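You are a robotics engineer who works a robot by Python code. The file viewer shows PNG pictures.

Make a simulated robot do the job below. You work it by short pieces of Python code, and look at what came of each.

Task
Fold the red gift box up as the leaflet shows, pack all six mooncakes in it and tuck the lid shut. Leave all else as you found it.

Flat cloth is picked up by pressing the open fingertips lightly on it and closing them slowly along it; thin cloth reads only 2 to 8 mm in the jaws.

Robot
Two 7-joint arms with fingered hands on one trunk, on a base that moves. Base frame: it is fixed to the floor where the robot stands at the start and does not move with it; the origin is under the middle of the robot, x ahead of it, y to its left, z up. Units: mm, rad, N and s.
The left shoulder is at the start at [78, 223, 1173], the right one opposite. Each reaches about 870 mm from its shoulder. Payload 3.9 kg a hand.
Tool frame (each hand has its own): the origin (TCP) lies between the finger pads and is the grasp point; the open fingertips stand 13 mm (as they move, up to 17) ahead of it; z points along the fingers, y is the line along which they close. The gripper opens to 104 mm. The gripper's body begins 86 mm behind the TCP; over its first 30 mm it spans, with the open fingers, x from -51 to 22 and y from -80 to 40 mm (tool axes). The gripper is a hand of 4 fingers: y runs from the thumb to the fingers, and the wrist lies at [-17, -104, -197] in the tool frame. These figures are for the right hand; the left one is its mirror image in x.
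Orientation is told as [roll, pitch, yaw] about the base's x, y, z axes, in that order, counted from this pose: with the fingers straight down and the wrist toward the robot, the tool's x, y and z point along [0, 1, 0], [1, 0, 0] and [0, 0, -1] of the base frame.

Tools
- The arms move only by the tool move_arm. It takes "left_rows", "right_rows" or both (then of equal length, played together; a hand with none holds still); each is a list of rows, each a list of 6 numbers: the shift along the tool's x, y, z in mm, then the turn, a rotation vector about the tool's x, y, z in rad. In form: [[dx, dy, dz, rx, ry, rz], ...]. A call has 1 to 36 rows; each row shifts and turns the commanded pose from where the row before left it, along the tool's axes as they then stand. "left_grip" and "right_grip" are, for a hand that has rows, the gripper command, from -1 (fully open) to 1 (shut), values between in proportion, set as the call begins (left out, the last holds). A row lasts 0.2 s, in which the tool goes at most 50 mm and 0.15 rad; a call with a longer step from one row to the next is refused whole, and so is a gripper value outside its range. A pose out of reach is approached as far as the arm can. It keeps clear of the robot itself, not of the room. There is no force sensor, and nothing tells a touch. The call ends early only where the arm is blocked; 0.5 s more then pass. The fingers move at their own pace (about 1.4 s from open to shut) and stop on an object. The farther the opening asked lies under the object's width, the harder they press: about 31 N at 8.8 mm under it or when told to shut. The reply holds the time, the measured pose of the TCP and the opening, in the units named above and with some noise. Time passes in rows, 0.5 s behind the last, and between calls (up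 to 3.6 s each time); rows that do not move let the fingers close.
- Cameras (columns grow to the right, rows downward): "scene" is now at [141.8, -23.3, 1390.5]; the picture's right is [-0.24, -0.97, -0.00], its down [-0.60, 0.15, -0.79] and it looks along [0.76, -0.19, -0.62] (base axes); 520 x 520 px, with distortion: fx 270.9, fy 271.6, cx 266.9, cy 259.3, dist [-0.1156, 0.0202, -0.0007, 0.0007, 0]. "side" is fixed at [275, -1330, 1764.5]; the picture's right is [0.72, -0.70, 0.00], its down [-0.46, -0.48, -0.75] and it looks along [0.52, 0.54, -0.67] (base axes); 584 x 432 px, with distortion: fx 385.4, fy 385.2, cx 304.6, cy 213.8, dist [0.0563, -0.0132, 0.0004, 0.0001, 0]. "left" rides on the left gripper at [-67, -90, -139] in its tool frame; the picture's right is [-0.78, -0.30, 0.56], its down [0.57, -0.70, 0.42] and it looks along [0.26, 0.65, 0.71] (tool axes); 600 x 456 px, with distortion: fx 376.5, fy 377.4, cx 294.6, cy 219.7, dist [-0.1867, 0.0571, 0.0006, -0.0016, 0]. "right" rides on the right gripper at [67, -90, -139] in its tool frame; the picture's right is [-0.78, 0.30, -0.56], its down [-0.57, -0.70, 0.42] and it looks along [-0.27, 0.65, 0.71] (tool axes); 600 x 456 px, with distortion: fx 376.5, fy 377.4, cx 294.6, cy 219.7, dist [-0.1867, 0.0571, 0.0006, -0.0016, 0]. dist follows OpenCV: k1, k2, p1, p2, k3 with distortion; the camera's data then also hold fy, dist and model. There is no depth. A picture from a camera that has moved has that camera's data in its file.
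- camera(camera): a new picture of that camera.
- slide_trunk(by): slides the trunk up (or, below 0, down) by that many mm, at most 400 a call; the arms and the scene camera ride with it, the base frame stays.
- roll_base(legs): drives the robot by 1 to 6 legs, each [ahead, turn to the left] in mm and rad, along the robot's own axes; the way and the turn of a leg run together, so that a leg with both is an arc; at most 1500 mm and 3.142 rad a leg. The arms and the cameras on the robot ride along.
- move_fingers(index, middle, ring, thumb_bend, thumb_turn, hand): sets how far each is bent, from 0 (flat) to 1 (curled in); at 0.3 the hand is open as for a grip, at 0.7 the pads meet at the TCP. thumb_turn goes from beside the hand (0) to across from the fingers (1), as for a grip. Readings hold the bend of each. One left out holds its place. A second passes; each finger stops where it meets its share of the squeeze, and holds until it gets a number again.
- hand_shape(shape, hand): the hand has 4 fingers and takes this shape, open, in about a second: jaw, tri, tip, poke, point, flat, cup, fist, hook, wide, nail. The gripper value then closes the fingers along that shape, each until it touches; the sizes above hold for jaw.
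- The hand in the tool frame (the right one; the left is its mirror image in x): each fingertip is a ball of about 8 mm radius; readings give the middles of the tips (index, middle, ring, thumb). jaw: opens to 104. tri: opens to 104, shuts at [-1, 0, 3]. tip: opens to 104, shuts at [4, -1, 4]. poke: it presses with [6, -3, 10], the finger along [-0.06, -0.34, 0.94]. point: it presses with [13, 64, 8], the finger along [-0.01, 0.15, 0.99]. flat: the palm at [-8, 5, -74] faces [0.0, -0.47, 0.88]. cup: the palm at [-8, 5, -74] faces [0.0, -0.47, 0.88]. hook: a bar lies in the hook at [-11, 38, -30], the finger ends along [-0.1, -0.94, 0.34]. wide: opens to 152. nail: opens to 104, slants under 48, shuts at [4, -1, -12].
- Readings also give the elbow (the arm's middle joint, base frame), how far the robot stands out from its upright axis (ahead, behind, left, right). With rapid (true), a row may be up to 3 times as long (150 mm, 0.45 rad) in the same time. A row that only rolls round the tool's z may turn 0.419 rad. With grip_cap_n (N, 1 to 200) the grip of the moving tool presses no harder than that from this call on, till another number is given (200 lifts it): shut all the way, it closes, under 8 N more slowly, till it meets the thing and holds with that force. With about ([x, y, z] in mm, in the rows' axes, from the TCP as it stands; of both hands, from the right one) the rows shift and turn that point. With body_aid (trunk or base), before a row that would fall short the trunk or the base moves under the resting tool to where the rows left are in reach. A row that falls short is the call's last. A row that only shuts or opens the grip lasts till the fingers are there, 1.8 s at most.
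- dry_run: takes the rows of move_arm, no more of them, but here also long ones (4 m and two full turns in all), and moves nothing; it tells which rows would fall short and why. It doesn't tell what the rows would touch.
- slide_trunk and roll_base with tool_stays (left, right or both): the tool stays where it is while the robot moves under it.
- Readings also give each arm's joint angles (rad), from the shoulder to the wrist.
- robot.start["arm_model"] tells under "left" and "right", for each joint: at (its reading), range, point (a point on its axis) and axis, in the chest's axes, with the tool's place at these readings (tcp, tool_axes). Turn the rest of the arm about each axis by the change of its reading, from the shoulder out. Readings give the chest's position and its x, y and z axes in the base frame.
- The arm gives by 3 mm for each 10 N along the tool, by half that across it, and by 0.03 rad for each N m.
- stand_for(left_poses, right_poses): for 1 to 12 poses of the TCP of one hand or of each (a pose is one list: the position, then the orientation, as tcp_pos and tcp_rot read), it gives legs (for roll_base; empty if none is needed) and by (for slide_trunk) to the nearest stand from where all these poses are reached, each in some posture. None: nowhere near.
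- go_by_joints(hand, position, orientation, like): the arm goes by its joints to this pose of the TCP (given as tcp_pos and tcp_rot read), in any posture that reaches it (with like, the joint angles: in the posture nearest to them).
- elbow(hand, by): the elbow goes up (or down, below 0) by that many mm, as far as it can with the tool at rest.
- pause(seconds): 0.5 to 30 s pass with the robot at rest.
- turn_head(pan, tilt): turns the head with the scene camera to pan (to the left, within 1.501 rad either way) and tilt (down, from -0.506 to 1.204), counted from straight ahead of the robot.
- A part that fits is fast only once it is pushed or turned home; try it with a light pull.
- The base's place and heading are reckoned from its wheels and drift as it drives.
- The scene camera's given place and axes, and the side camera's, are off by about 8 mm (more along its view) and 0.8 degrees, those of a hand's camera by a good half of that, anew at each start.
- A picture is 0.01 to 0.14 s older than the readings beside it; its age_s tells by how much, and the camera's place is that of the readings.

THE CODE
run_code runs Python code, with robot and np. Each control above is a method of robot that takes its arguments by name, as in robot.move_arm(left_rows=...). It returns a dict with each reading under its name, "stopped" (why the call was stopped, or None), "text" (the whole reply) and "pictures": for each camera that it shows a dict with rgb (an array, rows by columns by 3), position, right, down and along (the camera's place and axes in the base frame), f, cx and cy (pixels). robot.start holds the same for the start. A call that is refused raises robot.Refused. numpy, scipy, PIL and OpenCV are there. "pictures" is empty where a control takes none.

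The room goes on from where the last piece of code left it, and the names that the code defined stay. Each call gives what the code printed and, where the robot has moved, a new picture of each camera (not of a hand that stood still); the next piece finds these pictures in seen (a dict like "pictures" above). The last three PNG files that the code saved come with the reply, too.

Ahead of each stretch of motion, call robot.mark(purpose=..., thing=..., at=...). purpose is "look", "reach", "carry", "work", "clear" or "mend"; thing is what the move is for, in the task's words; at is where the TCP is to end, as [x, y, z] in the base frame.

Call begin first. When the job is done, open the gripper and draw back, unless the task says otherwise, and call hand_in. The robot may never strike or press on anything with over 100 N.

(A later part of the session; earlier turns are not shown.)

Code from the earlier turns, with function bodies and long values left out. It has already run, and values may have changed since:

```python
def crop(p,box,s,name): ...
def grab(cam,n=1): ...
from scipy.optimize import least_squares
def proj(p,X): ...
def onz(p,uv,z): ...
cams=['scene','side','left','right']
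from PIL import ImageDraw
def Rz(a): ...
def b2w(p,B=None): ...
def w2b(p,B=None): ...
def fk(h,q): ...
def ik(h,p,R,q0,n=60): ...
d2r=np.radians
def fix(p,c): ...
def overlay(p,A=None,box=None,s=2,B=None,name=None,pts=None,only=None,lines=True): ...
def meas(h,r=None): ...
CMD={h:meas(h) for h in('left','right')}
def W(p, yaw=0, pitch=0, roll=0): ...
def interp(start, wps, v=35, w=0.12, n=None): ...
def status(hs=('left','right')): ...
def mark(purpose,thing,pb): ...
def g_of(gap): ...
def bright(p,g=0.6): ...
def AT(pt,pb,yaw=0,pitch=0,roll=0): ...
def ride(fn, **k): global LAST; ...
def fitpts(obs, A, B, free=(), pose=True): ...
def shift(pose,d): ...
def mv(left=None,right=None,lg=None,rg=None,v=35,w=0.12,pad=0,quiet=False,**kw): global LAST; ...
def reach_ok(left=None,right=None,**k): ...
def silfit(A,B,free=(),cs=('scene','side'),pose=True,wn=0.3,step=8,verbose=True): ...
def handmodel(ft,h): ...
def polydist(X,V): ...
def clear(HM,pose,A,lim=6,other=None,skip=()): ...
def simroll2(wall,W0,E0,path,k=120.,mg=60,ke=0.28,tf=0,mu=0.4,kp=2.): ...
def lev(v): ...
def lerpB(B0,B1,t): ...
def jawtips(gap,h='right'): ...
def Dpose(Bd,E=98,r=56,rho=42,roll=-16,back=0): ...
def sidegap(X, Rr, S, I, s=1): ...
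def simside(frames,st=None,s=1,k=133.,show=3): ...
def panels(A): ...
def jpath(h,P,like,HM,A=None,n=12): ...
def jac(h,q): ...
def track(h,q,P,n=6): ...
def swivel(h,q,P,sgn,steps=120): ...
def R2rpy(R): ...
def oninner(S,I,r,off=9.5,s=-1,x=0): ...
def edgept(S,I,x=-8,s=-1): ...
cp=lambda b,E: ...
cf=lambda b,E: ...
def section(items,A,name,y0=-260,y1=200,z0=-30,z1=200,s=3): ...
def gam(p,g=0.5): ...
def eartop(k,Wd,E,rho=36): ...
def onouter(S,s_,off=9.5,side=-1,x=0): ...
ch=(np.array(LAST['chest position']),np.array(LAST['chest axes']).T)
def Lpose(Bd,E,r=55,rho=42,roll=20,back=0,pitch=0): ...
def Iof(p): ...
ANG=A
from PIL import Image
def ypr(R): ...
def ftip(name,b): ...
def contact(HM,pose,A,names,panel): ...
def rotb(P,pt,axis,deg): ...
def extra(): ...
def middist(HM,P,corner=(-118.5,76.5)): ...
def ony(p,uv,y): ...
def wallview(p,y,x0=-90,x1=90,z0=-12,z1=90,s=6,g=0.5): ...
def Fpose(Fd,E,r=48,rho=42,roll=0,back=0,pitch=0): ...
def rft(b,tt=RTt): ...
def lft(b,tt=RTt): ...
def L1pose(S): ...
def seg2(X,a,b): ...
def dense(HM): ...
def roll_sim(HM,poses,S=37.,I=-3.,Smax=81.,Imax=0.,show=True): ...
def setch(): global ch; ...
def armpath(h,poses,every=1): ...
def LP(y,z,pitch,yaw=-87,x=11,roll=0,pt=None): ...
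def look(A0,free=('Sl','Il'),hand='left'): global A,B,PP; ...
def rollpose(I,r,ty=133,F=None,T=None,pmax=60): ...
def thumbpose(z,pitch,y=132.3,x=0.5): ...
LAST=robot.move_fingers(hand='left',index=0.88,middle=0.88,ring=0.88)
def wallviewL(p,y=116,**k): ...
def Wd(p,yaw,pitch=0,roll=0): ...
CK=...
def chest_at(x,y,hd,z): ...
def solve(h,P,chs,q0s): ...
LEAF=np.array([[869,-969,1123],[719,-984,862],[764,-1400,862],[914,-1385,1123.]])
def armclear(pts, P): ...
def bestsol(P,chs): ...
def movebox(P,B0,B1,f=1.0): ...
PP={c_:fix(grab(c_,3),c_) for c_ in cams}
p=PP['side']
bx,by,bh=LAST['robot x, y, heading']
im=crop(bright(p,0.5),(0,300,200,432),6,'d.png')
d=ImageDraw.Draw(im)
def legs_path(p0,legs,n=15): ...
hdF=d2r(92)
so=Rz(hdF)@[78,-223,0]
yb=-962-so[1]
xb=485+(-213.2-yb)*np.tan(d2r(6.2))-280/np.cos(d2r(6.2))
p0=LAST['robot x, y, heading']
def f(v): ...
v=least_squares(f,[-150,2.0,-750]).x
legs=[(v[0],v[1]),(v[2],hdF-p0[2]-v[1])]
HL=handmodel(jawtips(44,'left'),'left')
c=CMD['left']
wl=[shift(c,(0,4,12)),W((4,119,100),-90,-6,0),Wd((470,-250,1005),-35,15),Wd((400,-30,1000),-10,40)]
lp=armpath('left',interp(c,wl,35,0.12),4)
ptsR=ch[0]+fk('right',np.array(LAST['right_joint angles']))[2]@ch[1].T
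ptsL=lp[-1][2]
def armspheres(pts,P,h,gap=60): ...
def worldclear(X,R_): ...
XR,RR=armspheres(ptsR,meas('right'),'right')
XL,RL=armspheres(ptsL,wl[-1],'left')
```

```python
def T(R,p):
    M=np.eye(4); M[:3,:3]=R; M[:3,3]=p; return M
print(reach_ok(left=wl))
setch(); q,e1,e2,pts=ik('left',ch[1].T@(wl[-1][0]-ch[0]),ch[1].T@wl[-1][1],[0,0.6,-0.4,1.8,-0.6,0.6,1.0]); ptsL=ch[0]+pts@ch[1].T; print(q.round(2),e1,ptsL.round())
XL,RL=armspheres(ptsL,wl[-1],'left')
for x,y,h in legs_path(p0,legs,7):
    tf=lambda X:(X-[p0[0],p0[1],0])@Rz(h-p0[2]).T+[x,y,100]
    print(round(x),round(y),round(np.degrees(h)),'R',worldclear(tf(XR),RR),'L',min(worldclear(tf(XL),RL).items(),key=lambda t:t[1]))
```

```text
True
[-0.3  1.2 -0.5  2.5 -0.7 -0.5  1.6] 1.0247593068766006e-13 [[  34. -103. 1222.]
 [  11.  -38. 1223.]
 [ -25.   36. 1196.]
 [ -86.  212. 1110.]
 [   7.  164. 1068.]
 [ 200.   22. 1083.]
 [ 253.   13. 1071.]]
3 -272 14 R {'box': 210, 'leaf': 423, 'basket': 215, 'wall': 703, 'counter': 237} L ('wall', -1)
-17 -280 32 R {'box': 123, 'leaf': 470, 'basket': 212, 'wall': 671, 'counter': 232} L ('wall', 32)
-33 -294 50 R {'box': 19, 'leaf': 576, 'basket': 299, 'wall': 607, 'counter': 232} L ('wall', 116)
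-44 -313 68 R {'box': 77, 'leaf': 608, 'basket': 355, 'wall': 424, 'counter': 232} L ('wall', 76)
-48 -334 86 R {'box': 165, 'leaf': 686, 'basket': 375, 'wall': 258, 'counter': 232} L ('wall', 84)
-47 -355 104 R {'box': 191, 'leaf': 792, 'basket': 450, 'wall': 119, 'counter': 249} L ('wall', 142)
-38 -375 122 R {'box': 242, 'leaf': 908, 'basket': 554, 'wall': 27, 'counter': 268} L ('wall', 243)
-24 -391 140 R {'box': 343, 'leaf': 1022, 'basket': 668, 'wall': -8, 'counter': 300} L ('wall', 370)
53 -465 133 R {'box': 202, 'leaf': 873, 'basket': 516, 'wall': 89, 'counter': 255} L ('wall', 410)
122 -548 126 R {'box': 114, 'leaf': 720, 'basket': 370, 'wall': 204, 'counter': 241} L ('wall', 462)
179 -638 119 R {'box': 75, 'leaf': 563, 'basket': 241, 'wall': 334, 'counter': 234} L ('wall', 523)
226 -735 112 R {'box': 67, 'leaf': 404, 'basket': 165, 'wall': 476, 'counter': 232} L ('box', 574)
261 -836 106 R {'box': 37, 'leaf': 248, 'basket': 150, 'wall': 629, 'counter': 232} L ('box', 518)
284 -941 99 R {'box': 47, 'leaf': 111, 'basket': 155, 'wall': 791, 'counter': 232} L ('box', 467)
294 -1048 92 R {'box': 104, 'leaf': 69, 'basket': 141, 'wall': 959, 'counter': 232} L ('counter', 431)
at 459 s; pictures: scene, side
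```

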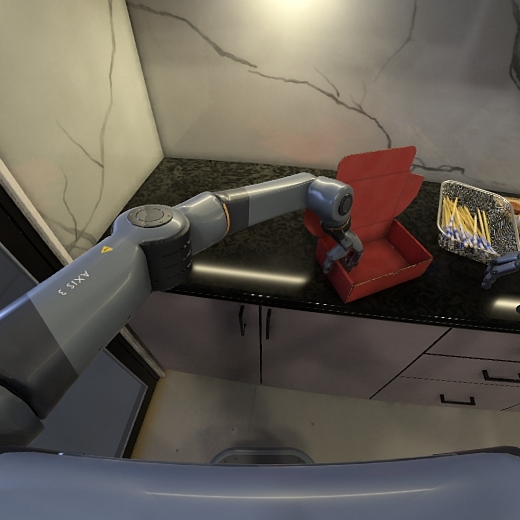

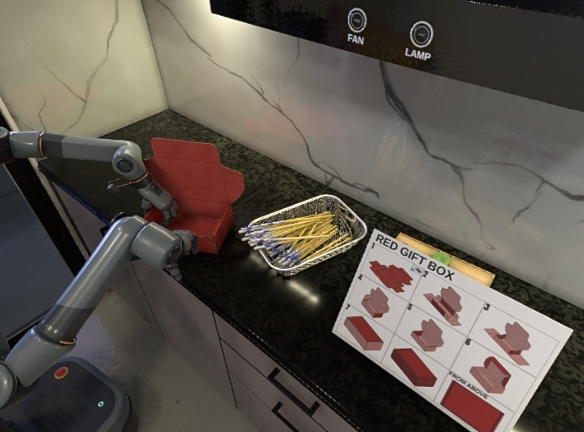

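```python
def mklegs(p0,goal,s1):
    def f(v):
        e=legs_path(p0,[(v[0],v[1]),(v[2],goal[2]-p0[2]-v[1])],8)[-1]; return [e[0]-goal[0],e[1]-goal[1],(v[0]-s1)*0.05]
    v=least_squares(f,[s1,2.0,-650]).x; return [(float(v[0]),float(v[1])),(float(v[2]),float(goal[2]-p0[2]-v[1]))]
legs=mklegs(p0,(xb,yb,hdF),-290); print(np.array(legs).round(3).tolist())
wl=[shift(CMD['left'],(0,4,12)),W((4,119,100),-90,-6,0),Wd((535,-250,1000),-38,8),Wd((525,-130,975),-12,28)]
print(reach_ok(left=wl))
q,e1,e2,pts=ik('left',ch[1].T@(wl[-1][0]-ch[0]),ch[1].T@wl[-1][1],[0.5,0.6,-0.6,1.8,-1,0.6,1.6]); ptsL=ch[0]+pts@ch[1].T; print(q.round(2),ptsL[3].round())
XL,RL=armspheres(ptsL,wl[-1],'left')
for x,y,h in legs_path(p0,legs,8):
    tf=lambda X:(X-[p0[0],p0[1],0])@Rz(h-p0[2]).T+[x,y,130]
    print(round(x),round(y),round(np.degrees(h)),'R',sorted(worldclear(tf(XR),RR).items(),key=lambda t:t[1])[:2],'L',min(worldclear(tf(XL),RL).items(),key=lambda t:t[1]))
for z in (1320,1350):
    chs=chest_at(xb,yb,92,z)
    for n,c_ in CK.items():
        print(z,n,['%d:%s'%(yaw,(lambda r:'--' if r is None else '%.0f'%r[0])(bestsol(Wd((*c_,880),yaw,3,0),chs))) for yaw in (-30,-50,-70,-90,-110)])
```

```text
[[-290.0, 2.347], [-664.718, -0.995]]
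True
[ 0.9  1.  -1.4  2.2 -0.2 -0.9  1.5] [ 159.  212. 1142.]
3 -272 14 R [('box', 234), ('basket', 237)] L ('wall', 35)
-30 -286 31 R [('box', 149), ('basket', 234)] L ('wall', -2)
-58 -309 48 R [('box', 55), ('counter', 262)] L ('wall', 12)
-78 -339 65 R [('box', 104), ('counter', 262)] L ('wall', 78)
-89 -374 82 R [('box', 192), ('counter', 262)] L ('wall', 59)
-88 -410 99 R [('wall', 211), ('box', 242)] L ('wall', 75)
-78 -445 115 R [('wall', 125), ('box', 260)] L ('wall', 139)
-58 -475 132 R [('wall', 84), ('box', 310)] L ('wall', 243)
-30 -498 149 R [('wall', 81), ('counter', 367)] L ('wall', 379)
39 -545 142 R [('wall', 150), ('box', 271)] L ('wall', 386)
101 -600 135 R [('box', 184), ('wall', 226)] L ('wall', 406)
155 -663 128 R [('box', 132), ('counter', 271)] L ('wall', 437)
202 -732 120 R [('box', 111), ('basket', 223)] L ('wall', 482)
240 -806 113 R [('box', 89), ('basket', 188)] L ('box', 496)
268 -884 106 R [('box', 60), ('basket', 180)] L ('box', 421)
286 -965 99 R [('box', 63), ('leaf', 110)] L ('box', 347)
294 -1048 92 R [('leaf', 85), ('box', 121)] L ('box', 307)
1320 green ['-30:37', '-50:45', '-70:43', '-90:--', '-110:--']
1320 purple ['-30:14', '-50:28', '-70:39', '-90:35', '-110:--']
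1320 yellow ['-30:-33', '-50:-13', '-70:9', '-90:29', '-110:40']
1320 pink ['-30:-5', '-50:10', '-70:34', '-90:50', '-110:49']
1320 white ['-30:-4', '-50:26', '-70:42', '-90:64', '-110:64']
1320 orange ['-30:36', '-50:42', '-70:42', '-90:42', '-110:--']
1350 green ['-30:36', '-50:44', '-70:38', '-90:--', '-110:--']
1350 purple ['-30:14', '-50:28', '-70:38', '-90:27', '-110:--']
1350 yellow ['-30:-32', '-50:-12', '-70:10', '-90:30', '-110:39']
1350 pink ['-30:-5', '-50:12', '-70:35', '-90:50', '-110:45']
1350 white ['-30:-4', '-50:27', '-70:42', '-90:64', '-110:64']
1350 orange ['-30:36', '-50:42', '-70:42', '-90:42', '-110:--']
at 459 s; pictures: scene, side
```

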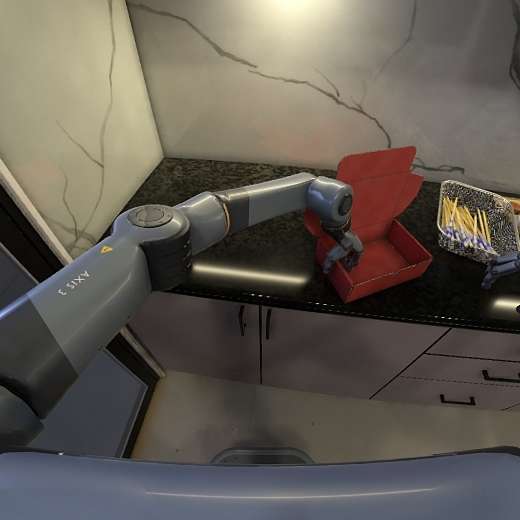

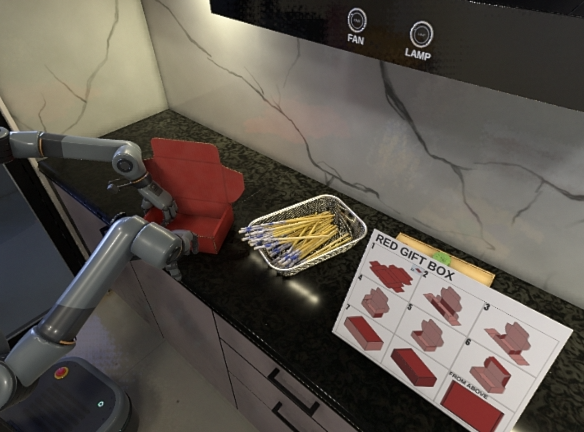

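```python
mark('clear','red gift box: left wall',w2b(wl[-1][0]))
mv(left=wl[:1],lg=g_of(44),v=8,quiet=True)
mv(left=wl[1:],v=36)
mark('reach','mooncakes',w2b(np.array([510,-640,1135.])))
cl=CMD['left']; ride(robot.slide_trunk,by=125,tool_stays='left'); status()
LAST=robot.turn_head(pan=-0.95,tilt=0.62)
PP={c_:fix(grab(c_,3),c_) for c_ in cams}
print(LAST['left_elbow'],LAST['left_joint angles'],LAST['right_elbow'])
Image.fromarray(PP['scene']['rgb']).resize((1040,1040),Image.LANCZOS).save('s.png')
```

```text
left tcp [ 49.7 293.3 116.8] err [-1.3 -3.   3.8] [-0.2 -0.4 -0. ] gap 42.6 tips [[62.2, 267.3, 127.6], [76.7, 280.9, 127.4], [91.2, 296.3, 130.4], [31.9, 311.9, 99.8]] elbow [-40. 635. 523.]
None [3.1, -271.6, 0.253] [5.5, -269.9, 1347.9]
left tcp [ 49.6 292.8 116.7] err [-1.3 -3.   3.8] [-0.2 -0.4 -0. ] gap 42.6 tips [[62.0, 266.8, 127.4], [76.6, 280.4, 127.3], [91.1, 295.7, 130.3], [31.8, 311.5, 99.7]] elbow [ -9. 591. 545.]
right tcp [-255.6 -113.5  274.7] err [-2.7 -0.2  1.4] [-0.   0.1 -0.4] gap 59.2 tips [[-221.7, -94.0, 273.6], [-216.2, -114.5, 275.2], [-210.0, -136.1, 277.6], [-292.3, -122.6, 268.1]] elbow [-613.   51.  325.]
[304.4, 77.2, 1407.9] [1.74, 0.546, -2.555, 1.866, -0.408, -1.035, 2.798] [119.8, -709.6, 1185.1]
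at 467 s; pictures: scene, right, left, side, s.png
```

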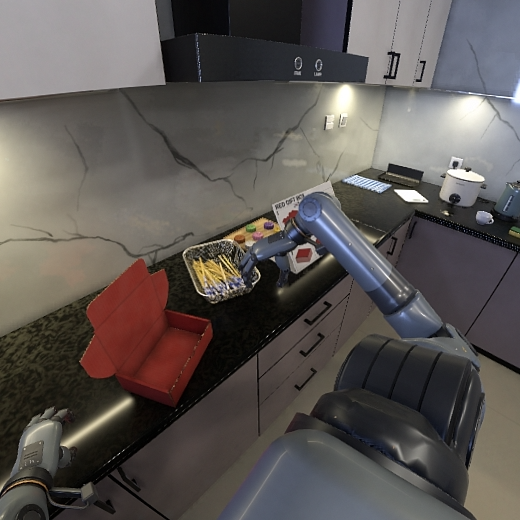

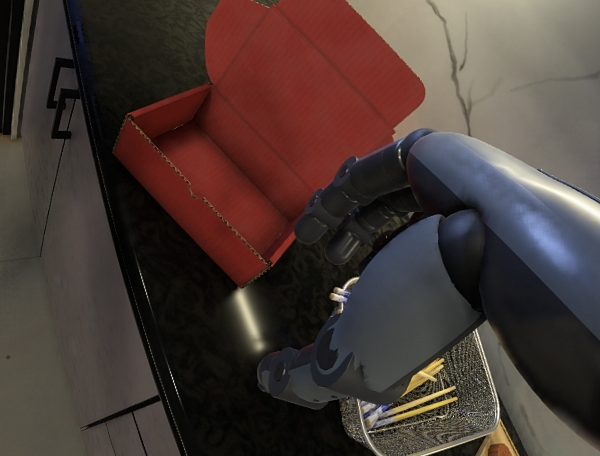

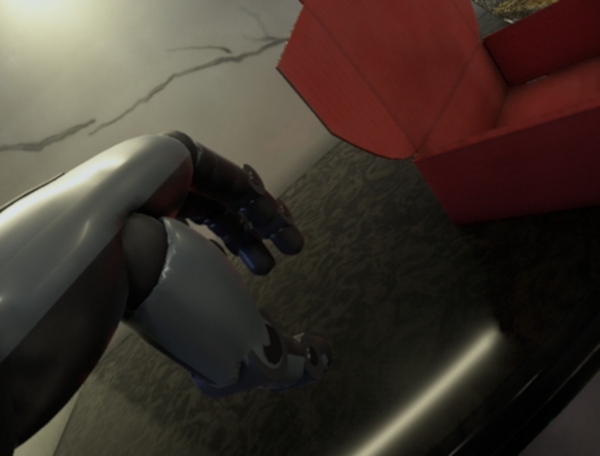

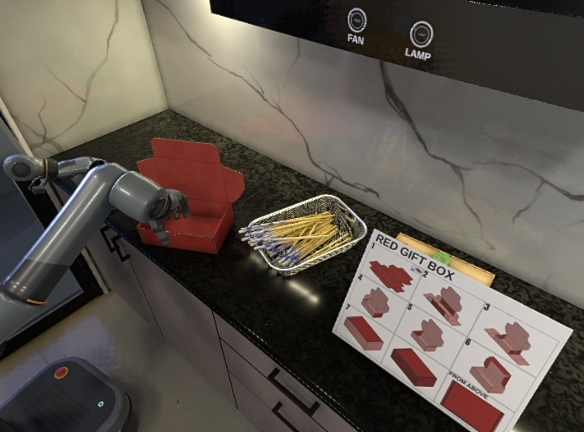

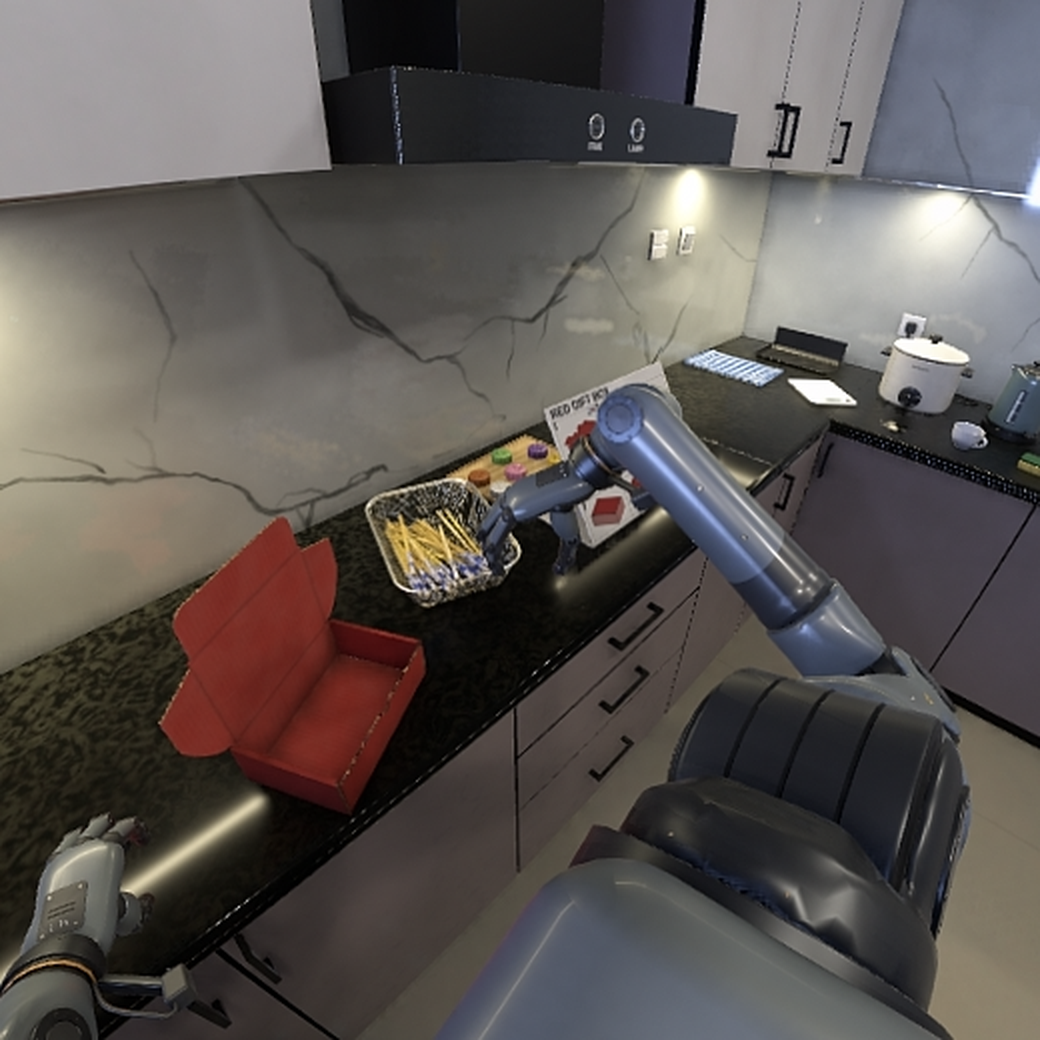

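```python
import inspect,time
PP={c:fix(grab(c,2),c) for c in cams}
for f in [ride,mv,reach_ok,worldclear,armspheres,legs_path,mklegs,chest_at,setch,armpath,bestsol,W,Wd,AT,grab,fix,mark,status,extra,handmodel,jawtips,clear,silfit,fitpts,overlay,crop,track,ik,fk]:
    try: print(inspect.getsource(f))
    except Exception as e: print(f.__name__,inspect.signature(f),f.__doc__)
print(legs)
from PIL import Image
Image.fromarray(PP['scene']['rgb']).resize((1040,1040)).save('a.png')
Image.fromarray(PP['side']['rgb']).resize((1168,864)).save('b.png')
```

```text
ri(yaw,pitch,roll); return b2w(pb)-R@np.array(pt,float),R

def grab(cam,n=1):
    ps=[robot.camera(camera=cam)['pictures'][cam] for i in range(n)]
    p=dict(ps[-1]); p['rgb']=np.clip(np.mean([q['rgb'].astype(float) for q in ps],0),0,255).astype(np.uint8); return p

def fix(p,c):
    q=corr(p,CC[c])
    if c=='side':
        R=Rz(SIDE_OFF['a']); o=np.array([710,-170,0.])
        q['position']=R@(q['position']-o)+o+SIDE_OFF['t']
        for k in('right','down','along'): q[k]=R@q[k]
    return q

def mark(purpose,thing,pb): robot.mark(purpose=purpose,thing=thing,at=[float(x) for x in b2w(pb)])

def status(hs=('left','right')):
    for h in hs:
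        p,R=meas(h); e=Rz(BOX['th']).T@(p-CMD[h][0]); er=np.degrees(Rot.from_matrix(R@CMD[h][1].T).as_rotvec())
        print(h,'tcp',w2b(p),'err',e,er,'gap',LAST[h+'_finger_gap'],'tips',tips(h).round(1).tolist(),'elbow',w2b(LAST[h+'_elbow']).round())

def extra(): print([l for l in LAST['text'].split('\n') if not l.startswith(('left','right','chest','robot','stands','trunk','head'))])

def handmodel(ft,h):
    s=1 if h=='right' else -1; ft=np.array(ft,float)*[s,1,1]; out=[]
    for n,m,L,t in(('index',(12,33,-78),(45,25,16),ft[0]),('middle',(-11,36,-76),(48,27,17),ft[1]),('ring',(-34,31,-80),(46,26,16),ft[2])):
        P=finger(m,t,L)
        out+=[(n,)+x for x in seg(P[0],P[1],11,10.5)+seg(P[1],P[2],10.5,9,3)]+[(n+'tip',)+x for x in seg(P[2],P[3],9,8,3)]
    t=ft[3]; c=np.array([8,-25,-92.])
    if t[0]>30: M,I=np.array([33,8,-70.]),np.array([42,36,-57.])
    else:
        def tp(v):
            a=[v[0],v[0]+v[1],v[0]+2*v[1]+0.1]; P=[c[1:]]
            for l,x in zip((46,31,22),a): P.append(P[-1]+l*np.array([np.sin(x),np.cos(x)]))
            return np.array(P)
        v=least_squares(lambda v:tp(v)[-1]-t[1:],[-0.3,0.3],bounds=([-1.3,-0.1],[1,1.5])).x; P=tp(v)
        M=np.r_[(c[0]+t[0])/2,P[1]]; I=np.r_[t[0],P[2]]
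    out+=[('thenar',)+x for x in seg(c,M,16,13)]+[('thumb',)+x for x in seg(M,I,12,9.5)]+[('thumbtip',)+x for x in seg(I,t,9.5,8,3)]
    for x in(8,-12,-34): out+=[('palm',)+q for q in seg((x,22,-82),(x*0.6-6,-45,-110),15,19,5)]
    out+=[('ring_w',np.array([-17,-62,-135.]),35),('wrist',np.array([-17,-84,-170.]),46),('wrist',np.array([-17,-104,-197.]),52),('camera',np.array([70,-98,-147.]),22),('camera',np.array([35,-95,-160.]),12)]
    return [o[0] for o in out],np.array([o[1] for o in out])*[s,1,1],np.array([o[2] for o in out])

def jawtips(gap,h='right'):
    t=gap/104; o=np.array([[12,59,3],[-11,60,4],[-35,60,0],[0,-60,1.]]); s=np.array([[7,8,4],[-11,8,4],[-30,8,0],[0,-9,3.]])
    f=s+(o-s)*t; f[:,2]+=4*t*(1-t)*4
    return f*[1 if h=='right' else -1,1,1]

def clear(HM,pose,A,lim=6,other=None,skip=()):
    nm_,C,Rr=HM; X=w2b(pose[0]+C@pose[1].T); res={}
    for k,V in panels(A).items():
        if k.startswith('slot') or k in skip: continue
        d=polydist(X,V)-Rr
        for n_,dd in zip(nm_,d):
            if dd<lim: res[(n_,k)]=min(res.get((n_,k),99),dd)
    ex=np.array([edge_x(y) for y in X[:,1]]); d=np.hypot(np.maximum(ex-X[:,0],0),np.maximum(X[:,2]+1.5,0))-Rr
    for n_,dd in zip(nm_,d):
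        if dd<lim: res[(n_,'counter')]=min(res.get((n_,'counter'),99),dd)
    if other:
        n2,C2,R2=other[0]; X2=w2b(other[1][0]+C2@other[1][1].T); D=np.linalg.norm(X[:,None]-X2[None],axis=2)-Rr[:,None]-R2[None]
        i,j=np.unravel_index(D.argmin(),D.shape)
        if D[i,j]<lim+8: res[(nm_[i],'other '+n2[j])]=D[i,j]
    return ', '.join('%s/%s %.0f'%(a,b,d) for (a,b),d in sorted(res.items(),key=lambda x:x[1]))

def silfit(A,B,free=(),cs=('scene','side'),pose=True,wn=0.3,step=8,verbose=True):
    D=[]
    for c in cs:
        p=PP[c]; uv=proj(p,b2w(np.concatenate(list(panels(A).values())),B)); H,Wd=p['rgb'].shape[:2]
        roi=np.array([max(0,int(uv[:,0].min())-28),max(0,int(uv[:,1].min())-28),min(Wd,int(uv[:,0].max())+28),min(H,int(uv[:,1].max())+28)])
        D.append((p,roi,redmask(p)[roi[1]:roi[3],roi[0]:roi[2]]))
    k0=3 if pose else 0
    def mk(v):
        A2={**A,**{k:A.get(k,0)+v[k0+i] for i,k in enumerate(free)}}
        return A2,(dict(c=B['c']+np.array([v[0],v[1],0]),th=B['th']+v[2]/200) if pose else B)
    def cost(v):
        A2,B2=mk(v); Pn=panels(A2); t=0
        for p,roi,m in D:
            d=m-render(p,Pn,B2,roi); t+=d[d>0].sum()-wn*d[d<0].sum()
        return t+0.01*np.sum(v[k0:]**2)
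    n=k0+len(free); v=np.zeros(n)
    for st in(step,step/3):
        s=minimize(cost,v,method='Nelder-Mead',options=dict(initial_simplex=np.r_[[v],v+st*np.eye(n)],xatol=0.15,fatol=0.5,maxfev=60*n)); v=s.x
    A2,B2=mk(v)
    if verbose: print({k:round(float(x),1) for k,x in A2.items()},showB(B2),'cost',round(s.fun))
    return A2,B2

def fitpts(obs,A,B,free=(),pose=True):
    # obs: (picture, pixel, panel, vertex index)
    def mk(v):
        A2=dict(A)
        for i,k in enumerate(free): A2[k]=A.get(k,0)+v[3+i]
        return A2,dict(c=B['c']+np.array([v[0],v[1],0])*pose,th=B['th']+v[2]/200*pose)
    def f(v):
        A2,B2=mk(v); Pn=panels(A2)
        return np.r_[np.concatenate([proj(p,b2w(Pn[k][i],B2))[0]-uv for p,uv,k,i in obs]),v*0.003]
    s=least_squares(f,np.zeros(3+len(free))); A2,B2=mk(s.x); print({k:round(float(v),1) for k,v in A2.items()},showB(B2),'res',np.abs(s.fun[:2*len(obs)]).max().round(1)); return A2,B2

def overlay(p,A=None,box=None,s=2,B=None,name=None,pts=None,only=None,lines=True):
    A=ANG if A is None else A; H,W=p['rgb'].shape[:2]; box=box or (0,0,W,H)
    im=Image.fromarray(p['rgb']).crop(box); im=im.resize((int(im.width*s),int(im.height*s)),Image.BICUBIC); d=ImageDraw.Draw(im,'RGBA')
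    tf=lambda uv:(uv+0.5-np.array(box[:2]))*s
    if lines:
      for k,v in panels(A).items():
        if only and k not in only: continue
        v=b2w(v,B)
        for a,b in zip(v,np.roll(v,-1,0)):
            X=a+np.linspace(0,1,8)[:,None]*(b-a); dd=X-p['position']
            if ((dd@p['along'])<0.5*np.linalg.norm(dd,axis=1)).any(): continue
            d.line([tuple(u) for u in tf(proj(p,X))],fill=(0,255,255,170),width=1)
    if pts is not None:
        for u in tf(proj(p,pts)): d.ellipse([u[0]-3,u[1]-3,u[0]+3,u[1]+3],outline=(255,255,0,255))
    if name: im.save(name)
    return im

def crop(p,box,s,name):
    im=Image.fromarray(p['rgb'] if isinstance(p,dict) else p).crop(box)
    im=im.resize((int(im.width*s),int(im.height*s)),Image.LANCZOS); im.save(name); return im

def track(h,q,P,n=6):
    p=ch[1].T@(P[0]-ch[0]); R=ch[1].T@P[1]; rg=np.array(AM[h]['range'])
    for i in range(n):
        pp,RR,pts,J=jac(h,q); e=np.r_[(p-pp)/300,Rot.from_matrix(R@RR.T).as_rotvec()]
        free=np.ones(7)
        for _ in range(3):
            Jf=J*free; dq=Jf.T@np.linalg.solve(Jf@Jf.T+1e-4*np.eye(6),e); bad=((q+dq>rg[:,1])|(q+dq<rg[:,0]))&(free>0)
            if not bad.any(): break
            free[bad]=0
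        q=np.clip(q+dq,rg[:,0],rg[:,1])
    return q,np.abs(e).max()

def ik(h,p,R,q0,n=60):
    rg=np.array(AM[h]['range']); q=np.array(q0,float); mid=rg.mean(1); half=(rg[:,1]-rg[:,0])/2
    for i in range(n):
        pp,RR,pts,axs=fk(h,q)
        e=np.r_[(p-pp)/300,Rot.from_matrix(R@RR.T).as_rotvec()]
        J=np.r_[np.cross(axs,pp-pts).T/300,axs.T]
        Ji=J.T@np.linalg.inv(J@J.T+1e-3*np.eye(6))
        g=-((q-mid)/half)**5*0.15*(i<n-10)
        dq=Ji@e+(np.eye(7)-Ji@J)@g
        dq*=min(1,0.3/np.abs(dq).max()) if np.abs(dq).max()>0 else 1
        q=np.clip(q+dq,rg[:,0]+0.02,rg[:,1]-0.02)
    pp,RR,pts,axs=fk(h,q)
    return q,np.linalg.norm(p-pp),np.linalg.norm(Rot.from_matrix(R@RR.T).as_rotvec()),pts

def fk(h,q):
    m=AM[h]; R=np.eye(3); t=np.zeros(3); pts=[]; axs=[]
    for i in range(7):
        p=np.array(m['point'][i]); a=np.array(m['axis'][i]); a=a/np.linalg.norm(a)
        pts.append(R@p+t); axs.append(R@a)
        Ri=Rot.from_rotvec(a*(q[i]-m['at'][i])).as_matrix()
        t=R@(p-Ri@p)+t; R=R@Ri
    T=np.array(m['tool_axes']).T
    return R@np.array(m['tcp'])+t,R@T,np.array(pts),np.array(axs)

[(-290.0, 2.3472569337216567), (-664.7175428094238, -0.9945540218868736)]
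at 467 s; pictures: a.png, b.png
```

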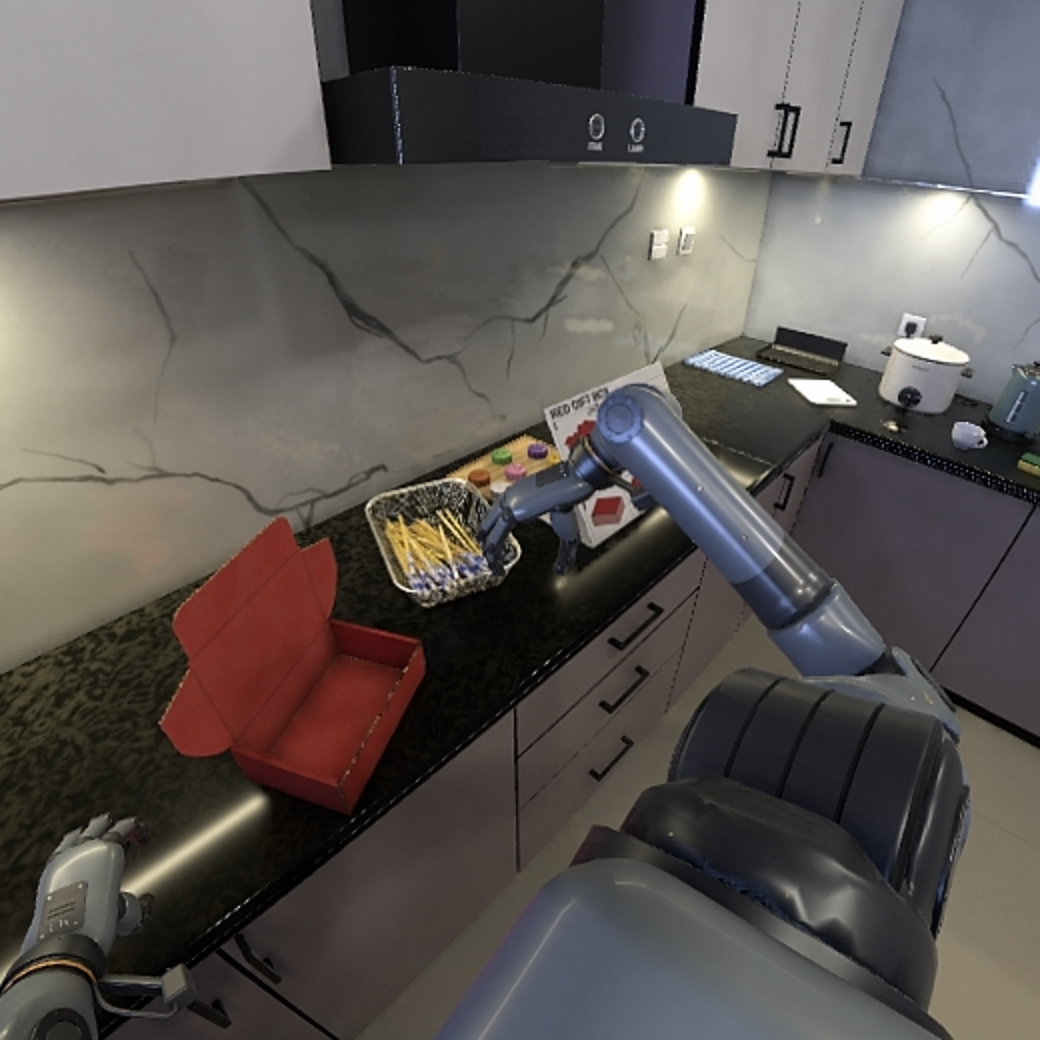

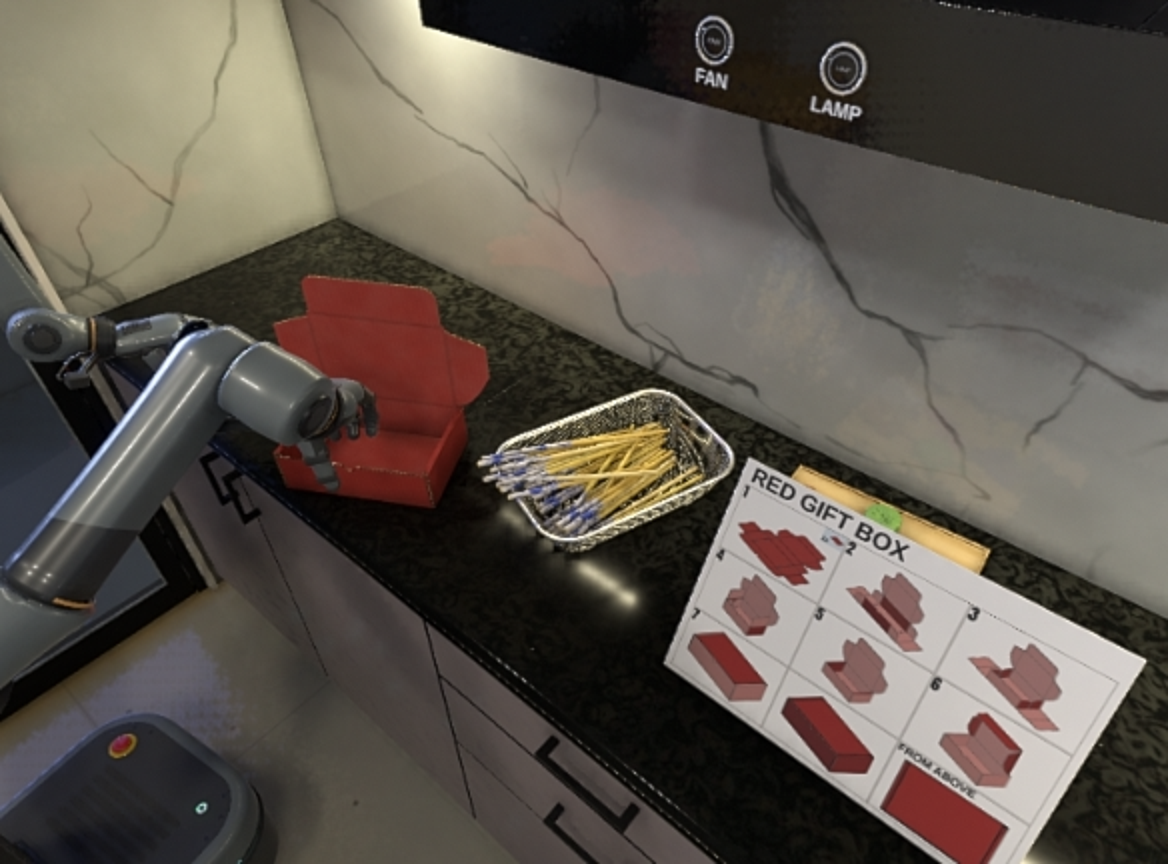

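```python
setch()
p0=LAST['robot x, y, heading']
S={}
for h in('left','right'):
    pts=ch[0]+fk(h,np.array(LAST[h+'_joint angles']))[2]@ch[1].T
    S[h]=armspheres(pts,meas(h),h,LAST[h+'_finger_gap'])
path=legs_path(p0,legs)
for x,y,hd in path[::2]+[path[-1]]:
    o=[]
    for h in S:
        X,R_=S[h]; X2=(X-[p0[0],p0[1],0])@Rz(hd-p0[2]).T+[x,y,0]; o.append(worldclear(X2,R_))
    c=np.array([[240,235],[240,-235],[-240,235],[-240,-235]])@Rz(hd)[:2,:2].T+[x,y]
    de=((485+(-213.2-c[:,1])*np.tan(d2r(6.2))-c[:,0])*0.994).min()
    print(round(x),round(y),round(np.degrees(hd)),'base',round(de),'L',o[0],'R',o[1])
```

```text
3 -272 14 base 214 L {'box': 82, 'leaf': 849, 'basket': 447, 'wall': 191, 'counter': 89} R {'box': 231, 'leaf': 431, 'basket': 235, 'wall': 703, 'counter': 262}
-32 -287 32 base 203 L {'box': 258, 'leaf': 1003, 'basket': 622, 'wall': 108, 'counter': 107} R {'box': 142, 'leaf': 485, 'basket': 236, 'wall': 676, 'counter': 258}
-61 -312 50 base 218 L {'box': 433, 'leaf': 1104, 'basket': 766, 'wall': 73, 'counter': 177} R {'box': 52, 'leaf': 587, 'basket': 314, 'wall': 620, 'counter': 258}
-81 -346 68 base 257 L {'box': 575, 'leaf': 1186, 'basket': 870, 'wall': 89, 'counter': 314} R {'box': 110, 'leaf': 616, 'basket': 390, 'wall': 450, 'counter': 258}
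-89 -383 86 base 316 L {'box': 667, 'leaf': 1246, 'basket': 957, 'wall': 63, 'counter': 481} R {'box': 204, 'leaf': 676, 'basket': 399, 'wall': 300, 'counter': 259}
-86 -422 104 base 324 L {'box': 744, 'leaf': 1243, 'basket': 1023, 'wall': 96, 'counter': 653} R {'box': 243, 'leaf': 763, 'basket': 451, 'wall': 178, 'counter': 292}
-71 -457 122 base 263 L {'box': 803, 'leaf': 1184, 'basket': 1053, 'wall': 180, 'counter': 753} R {'box': 273, 'leaf': 862, 'basket': 533, 'wall': 103, 'counter': 309}
-45 -486 140 base 221 L {'box': 842, 'leaf': 1108, 'basket': 999, 'wall': 307, 'counter': 822} R {'box': 343, 'leaf': 961, 'basket': 628, 'wall': 82, 'counter': 340}
8 -521 145 base 173 L {'box': 805, 'leaf': 1038, 'basket': 936, 'wall': 385, 'counter': 796} R {'box': 323, 'leaf': 942, 'basket': 608, 'wall': 121, 'counter': 329}
77 -577 138 base 110 L {'box': 707, 'leaf': 984, 'basket': 884, 'wall': 400, 'counter': 703} R {'box': 213, 'leaf': 807, 'basket': 472, 'wall': 194, 'counter': 283}
138 -641 130 base 62 L {'box': 613, 'leaf': 932, 'basket': 836, 'wall': 429, 'counter': 615} R {'box': 138, 'leaf': 667, 'basket': 344, 'wall': 285, 'counter': 267}
190 -712 122 base 30 L {'box': 527, 'leaf': 883, 'basket': 744, 'wall': 473, 'counter': 534} R {'box': 112, 'leaf': 523, 'basket': 239, 'wall': 394, 'counter': 263}
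233 -790 115 base 14 L {'box': 455, 'leaf': 836, 'basket': 651, 'wall': 531, 'counter': 461} R {'box': 103, 'leaf': 378, 'basket': 188, 'wall': 518, 'counter': 258}
264 -873 107 base 14 L {'box': 395, 'leaf': 739, 'basket': 568, 'wall': 600, 'counter': 391} R {'box': 62, 'leaf': 236, 'basket': 175, 'wall': 655, 'counter': 258}
285 -959 100 base 31 L {'box': 307, 'leaf': 644, 'basket': 493, 'wall': 680, 'counter': 311} R {'box': 62, 'leaf': 115, 'basket': 175, 'wall': 803, 'counter': 258}
294 -1047 92 base 28 L {'box': 257, 'leaf': 555, 'basket': 429, 'wall': 770, 'counter': 244} R {'box': 119, 'leaf': 82, 'basket': 167, 'wall': 959, 'counter': 258}
294 -1047 92 base 28 L {'box': 257, 'leaf': 555, 'basket': 429, 'wall': 770, 'counter': 244} R {'box': 119, 'leaf': 82, 'basket': 167, 'wall': 959, 'counter': 258}
at 467 s; pictures: none, as the robot has not moved
```

```python
xe,ye,he=path[-1]
pe=(meas('right')[0]-[p0[0],p0[1],0])@Rz(he-p0[2]).T+[xe,ye,0]
robot.mark(purpose='reach',thing='mooncakes',at=[float(v) for v in pe])
ride(robot.roll_base,legs=[[-290.0,2.347],[-265.0,-0.3965]])
print(LAST['text'])
PP={c:fix(grab(c,2),c) for c in cams}
```

```text
None [186.1, -667.7, 2.223] [182.8, -665.2, 1345.4]
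clock: 474.8
left_tcp_pos: [-146.3, -240.9, 975.9]
left_tcp_rot: [-0.005, -0.491, 1.767]
left_finger_gap: 42.6
left_shape: jaw
left_bend: [0.53, 0.53, 0.53, 0.54, 1.0]
left_fingertips: [[-8.7, 29.3, 3.6], [11.2, 29.2, 3.7], [32.3, 29.5, 0.4], [-0.3, -30.8, 2.7]]
left_joint angles: [1.737, 0.552, -2.552, 1.868, -0.408, -1.03, 2.793]
left_elbow: [-252.7, -532.1, 1405.3]
right_tcp_pos: [327.0, -58.5, 1137.5]
right_tcp_rot: [0.004, -0.083, 2.841]
right_finger_gap: 59.2
right_shape: jaw
right_bend: [0.47, 0.47, 0.47, 0.47, 1.0]
right_fingertips: [[10.3, 37.5, 4.3], [-10.9, 37.8, 2.7], [-33.4, 38.5, 0.4], [0.5, -38.2, 3.3]]
right_joint angles: [-0.363, 0.878, 0.754, 2.082, 1.562, -1.518, -0.597]
right_elbow: [547.4, -390.0, 1187.4]
trunk travel left (down, up): [-799.0, 141.0]
robot x, y, heading: [186.1, -667.7, 2.223]
stands out: [596.0, 244.0, 326.0, 616.0]
chest position: [182.8, -665.2, 1345.4]
chest axes: [[-0.6103, 0.7922, -0.0032], [-0.7922, -0.6103, -0.0008], [-0.0026, 0.0021, 1.0]]
head pan, tilt: [-0.948, 0.618]
cut short: leg 1
at 475 s; pictures: scene, right, left, side
```

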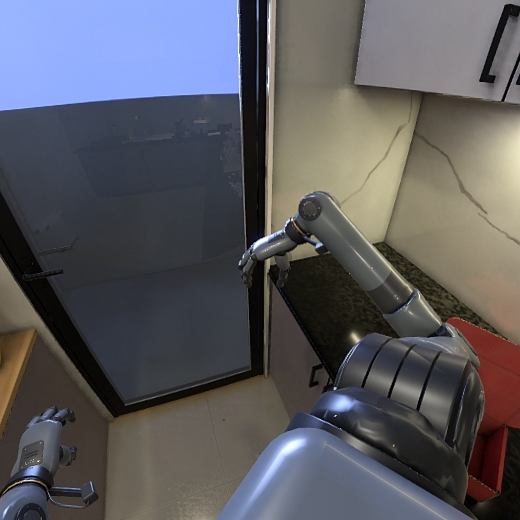

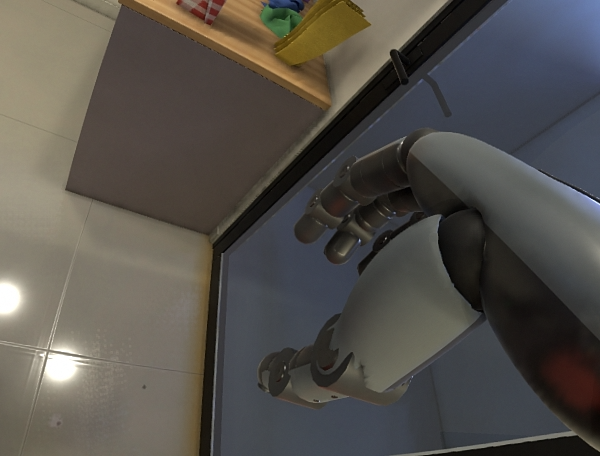

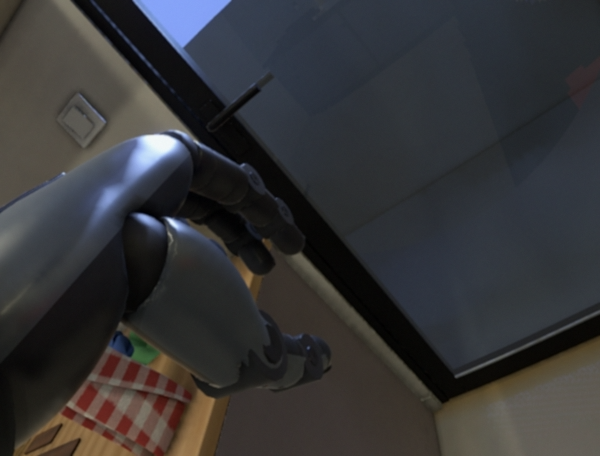

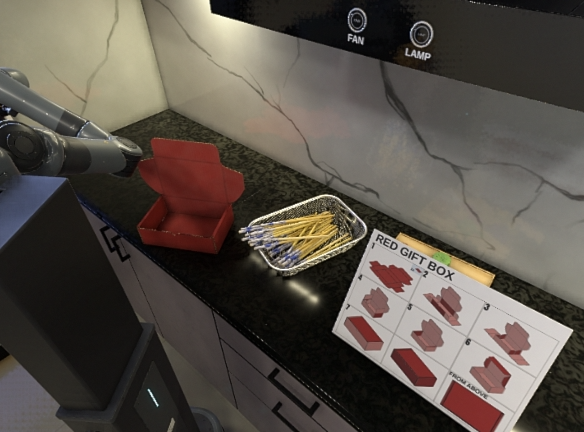

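```python
print({k:v for k,v in LAST.items() if k not in('pictures','text') and not k.startswith(('left','right'))})
for c,uv in (('right',(66,189)),('right',(209,236)),('scene',(113,417)),('scene',(266,376)),('left',(437,410))):
    print(c,uv,onz(PP[c],np.array(uv,float),0))
crop(PP['right'],(0,0,600,456),2,'a.png'); crop(PP['left'],(0,0,600,456),2,'b.png'); overlay(PP['scene'],s=2,name='c.png')
```

```text
{'stopped': None, 'clock': 474.8, 'trunk travel left (down, up)': [-799.0, 141.0], 'robot x, y, heading': [186.1, -667.7, 2.223], 'stands out': [596.0, 244.0, 326.0, 616.0], 'chest position': [182.8, -665.2, 1345.4], 'chest axes': [[-0.6103, 0.7922, -0.0032], [-0.7922, -0.6103, -0.0008], [-0.0026, 0.0021, 1.0]], 'head pan, tilt': [-0.948, 0.618], 'cut short': 'leg 1'}
right (66, 189) [[-450.4 -295.1    0. ]]
right (209, 236) [[-475.   284.8    0. ]]
scene (113, 417) [[-458.7  318.1    0. ]]
scene (266, 376) [[463.6 345.    0. ]]
left (437, 410) [[-460.4  303.7    0. ]]
at 475 s; pictures: a.png, b.png, c.png
```

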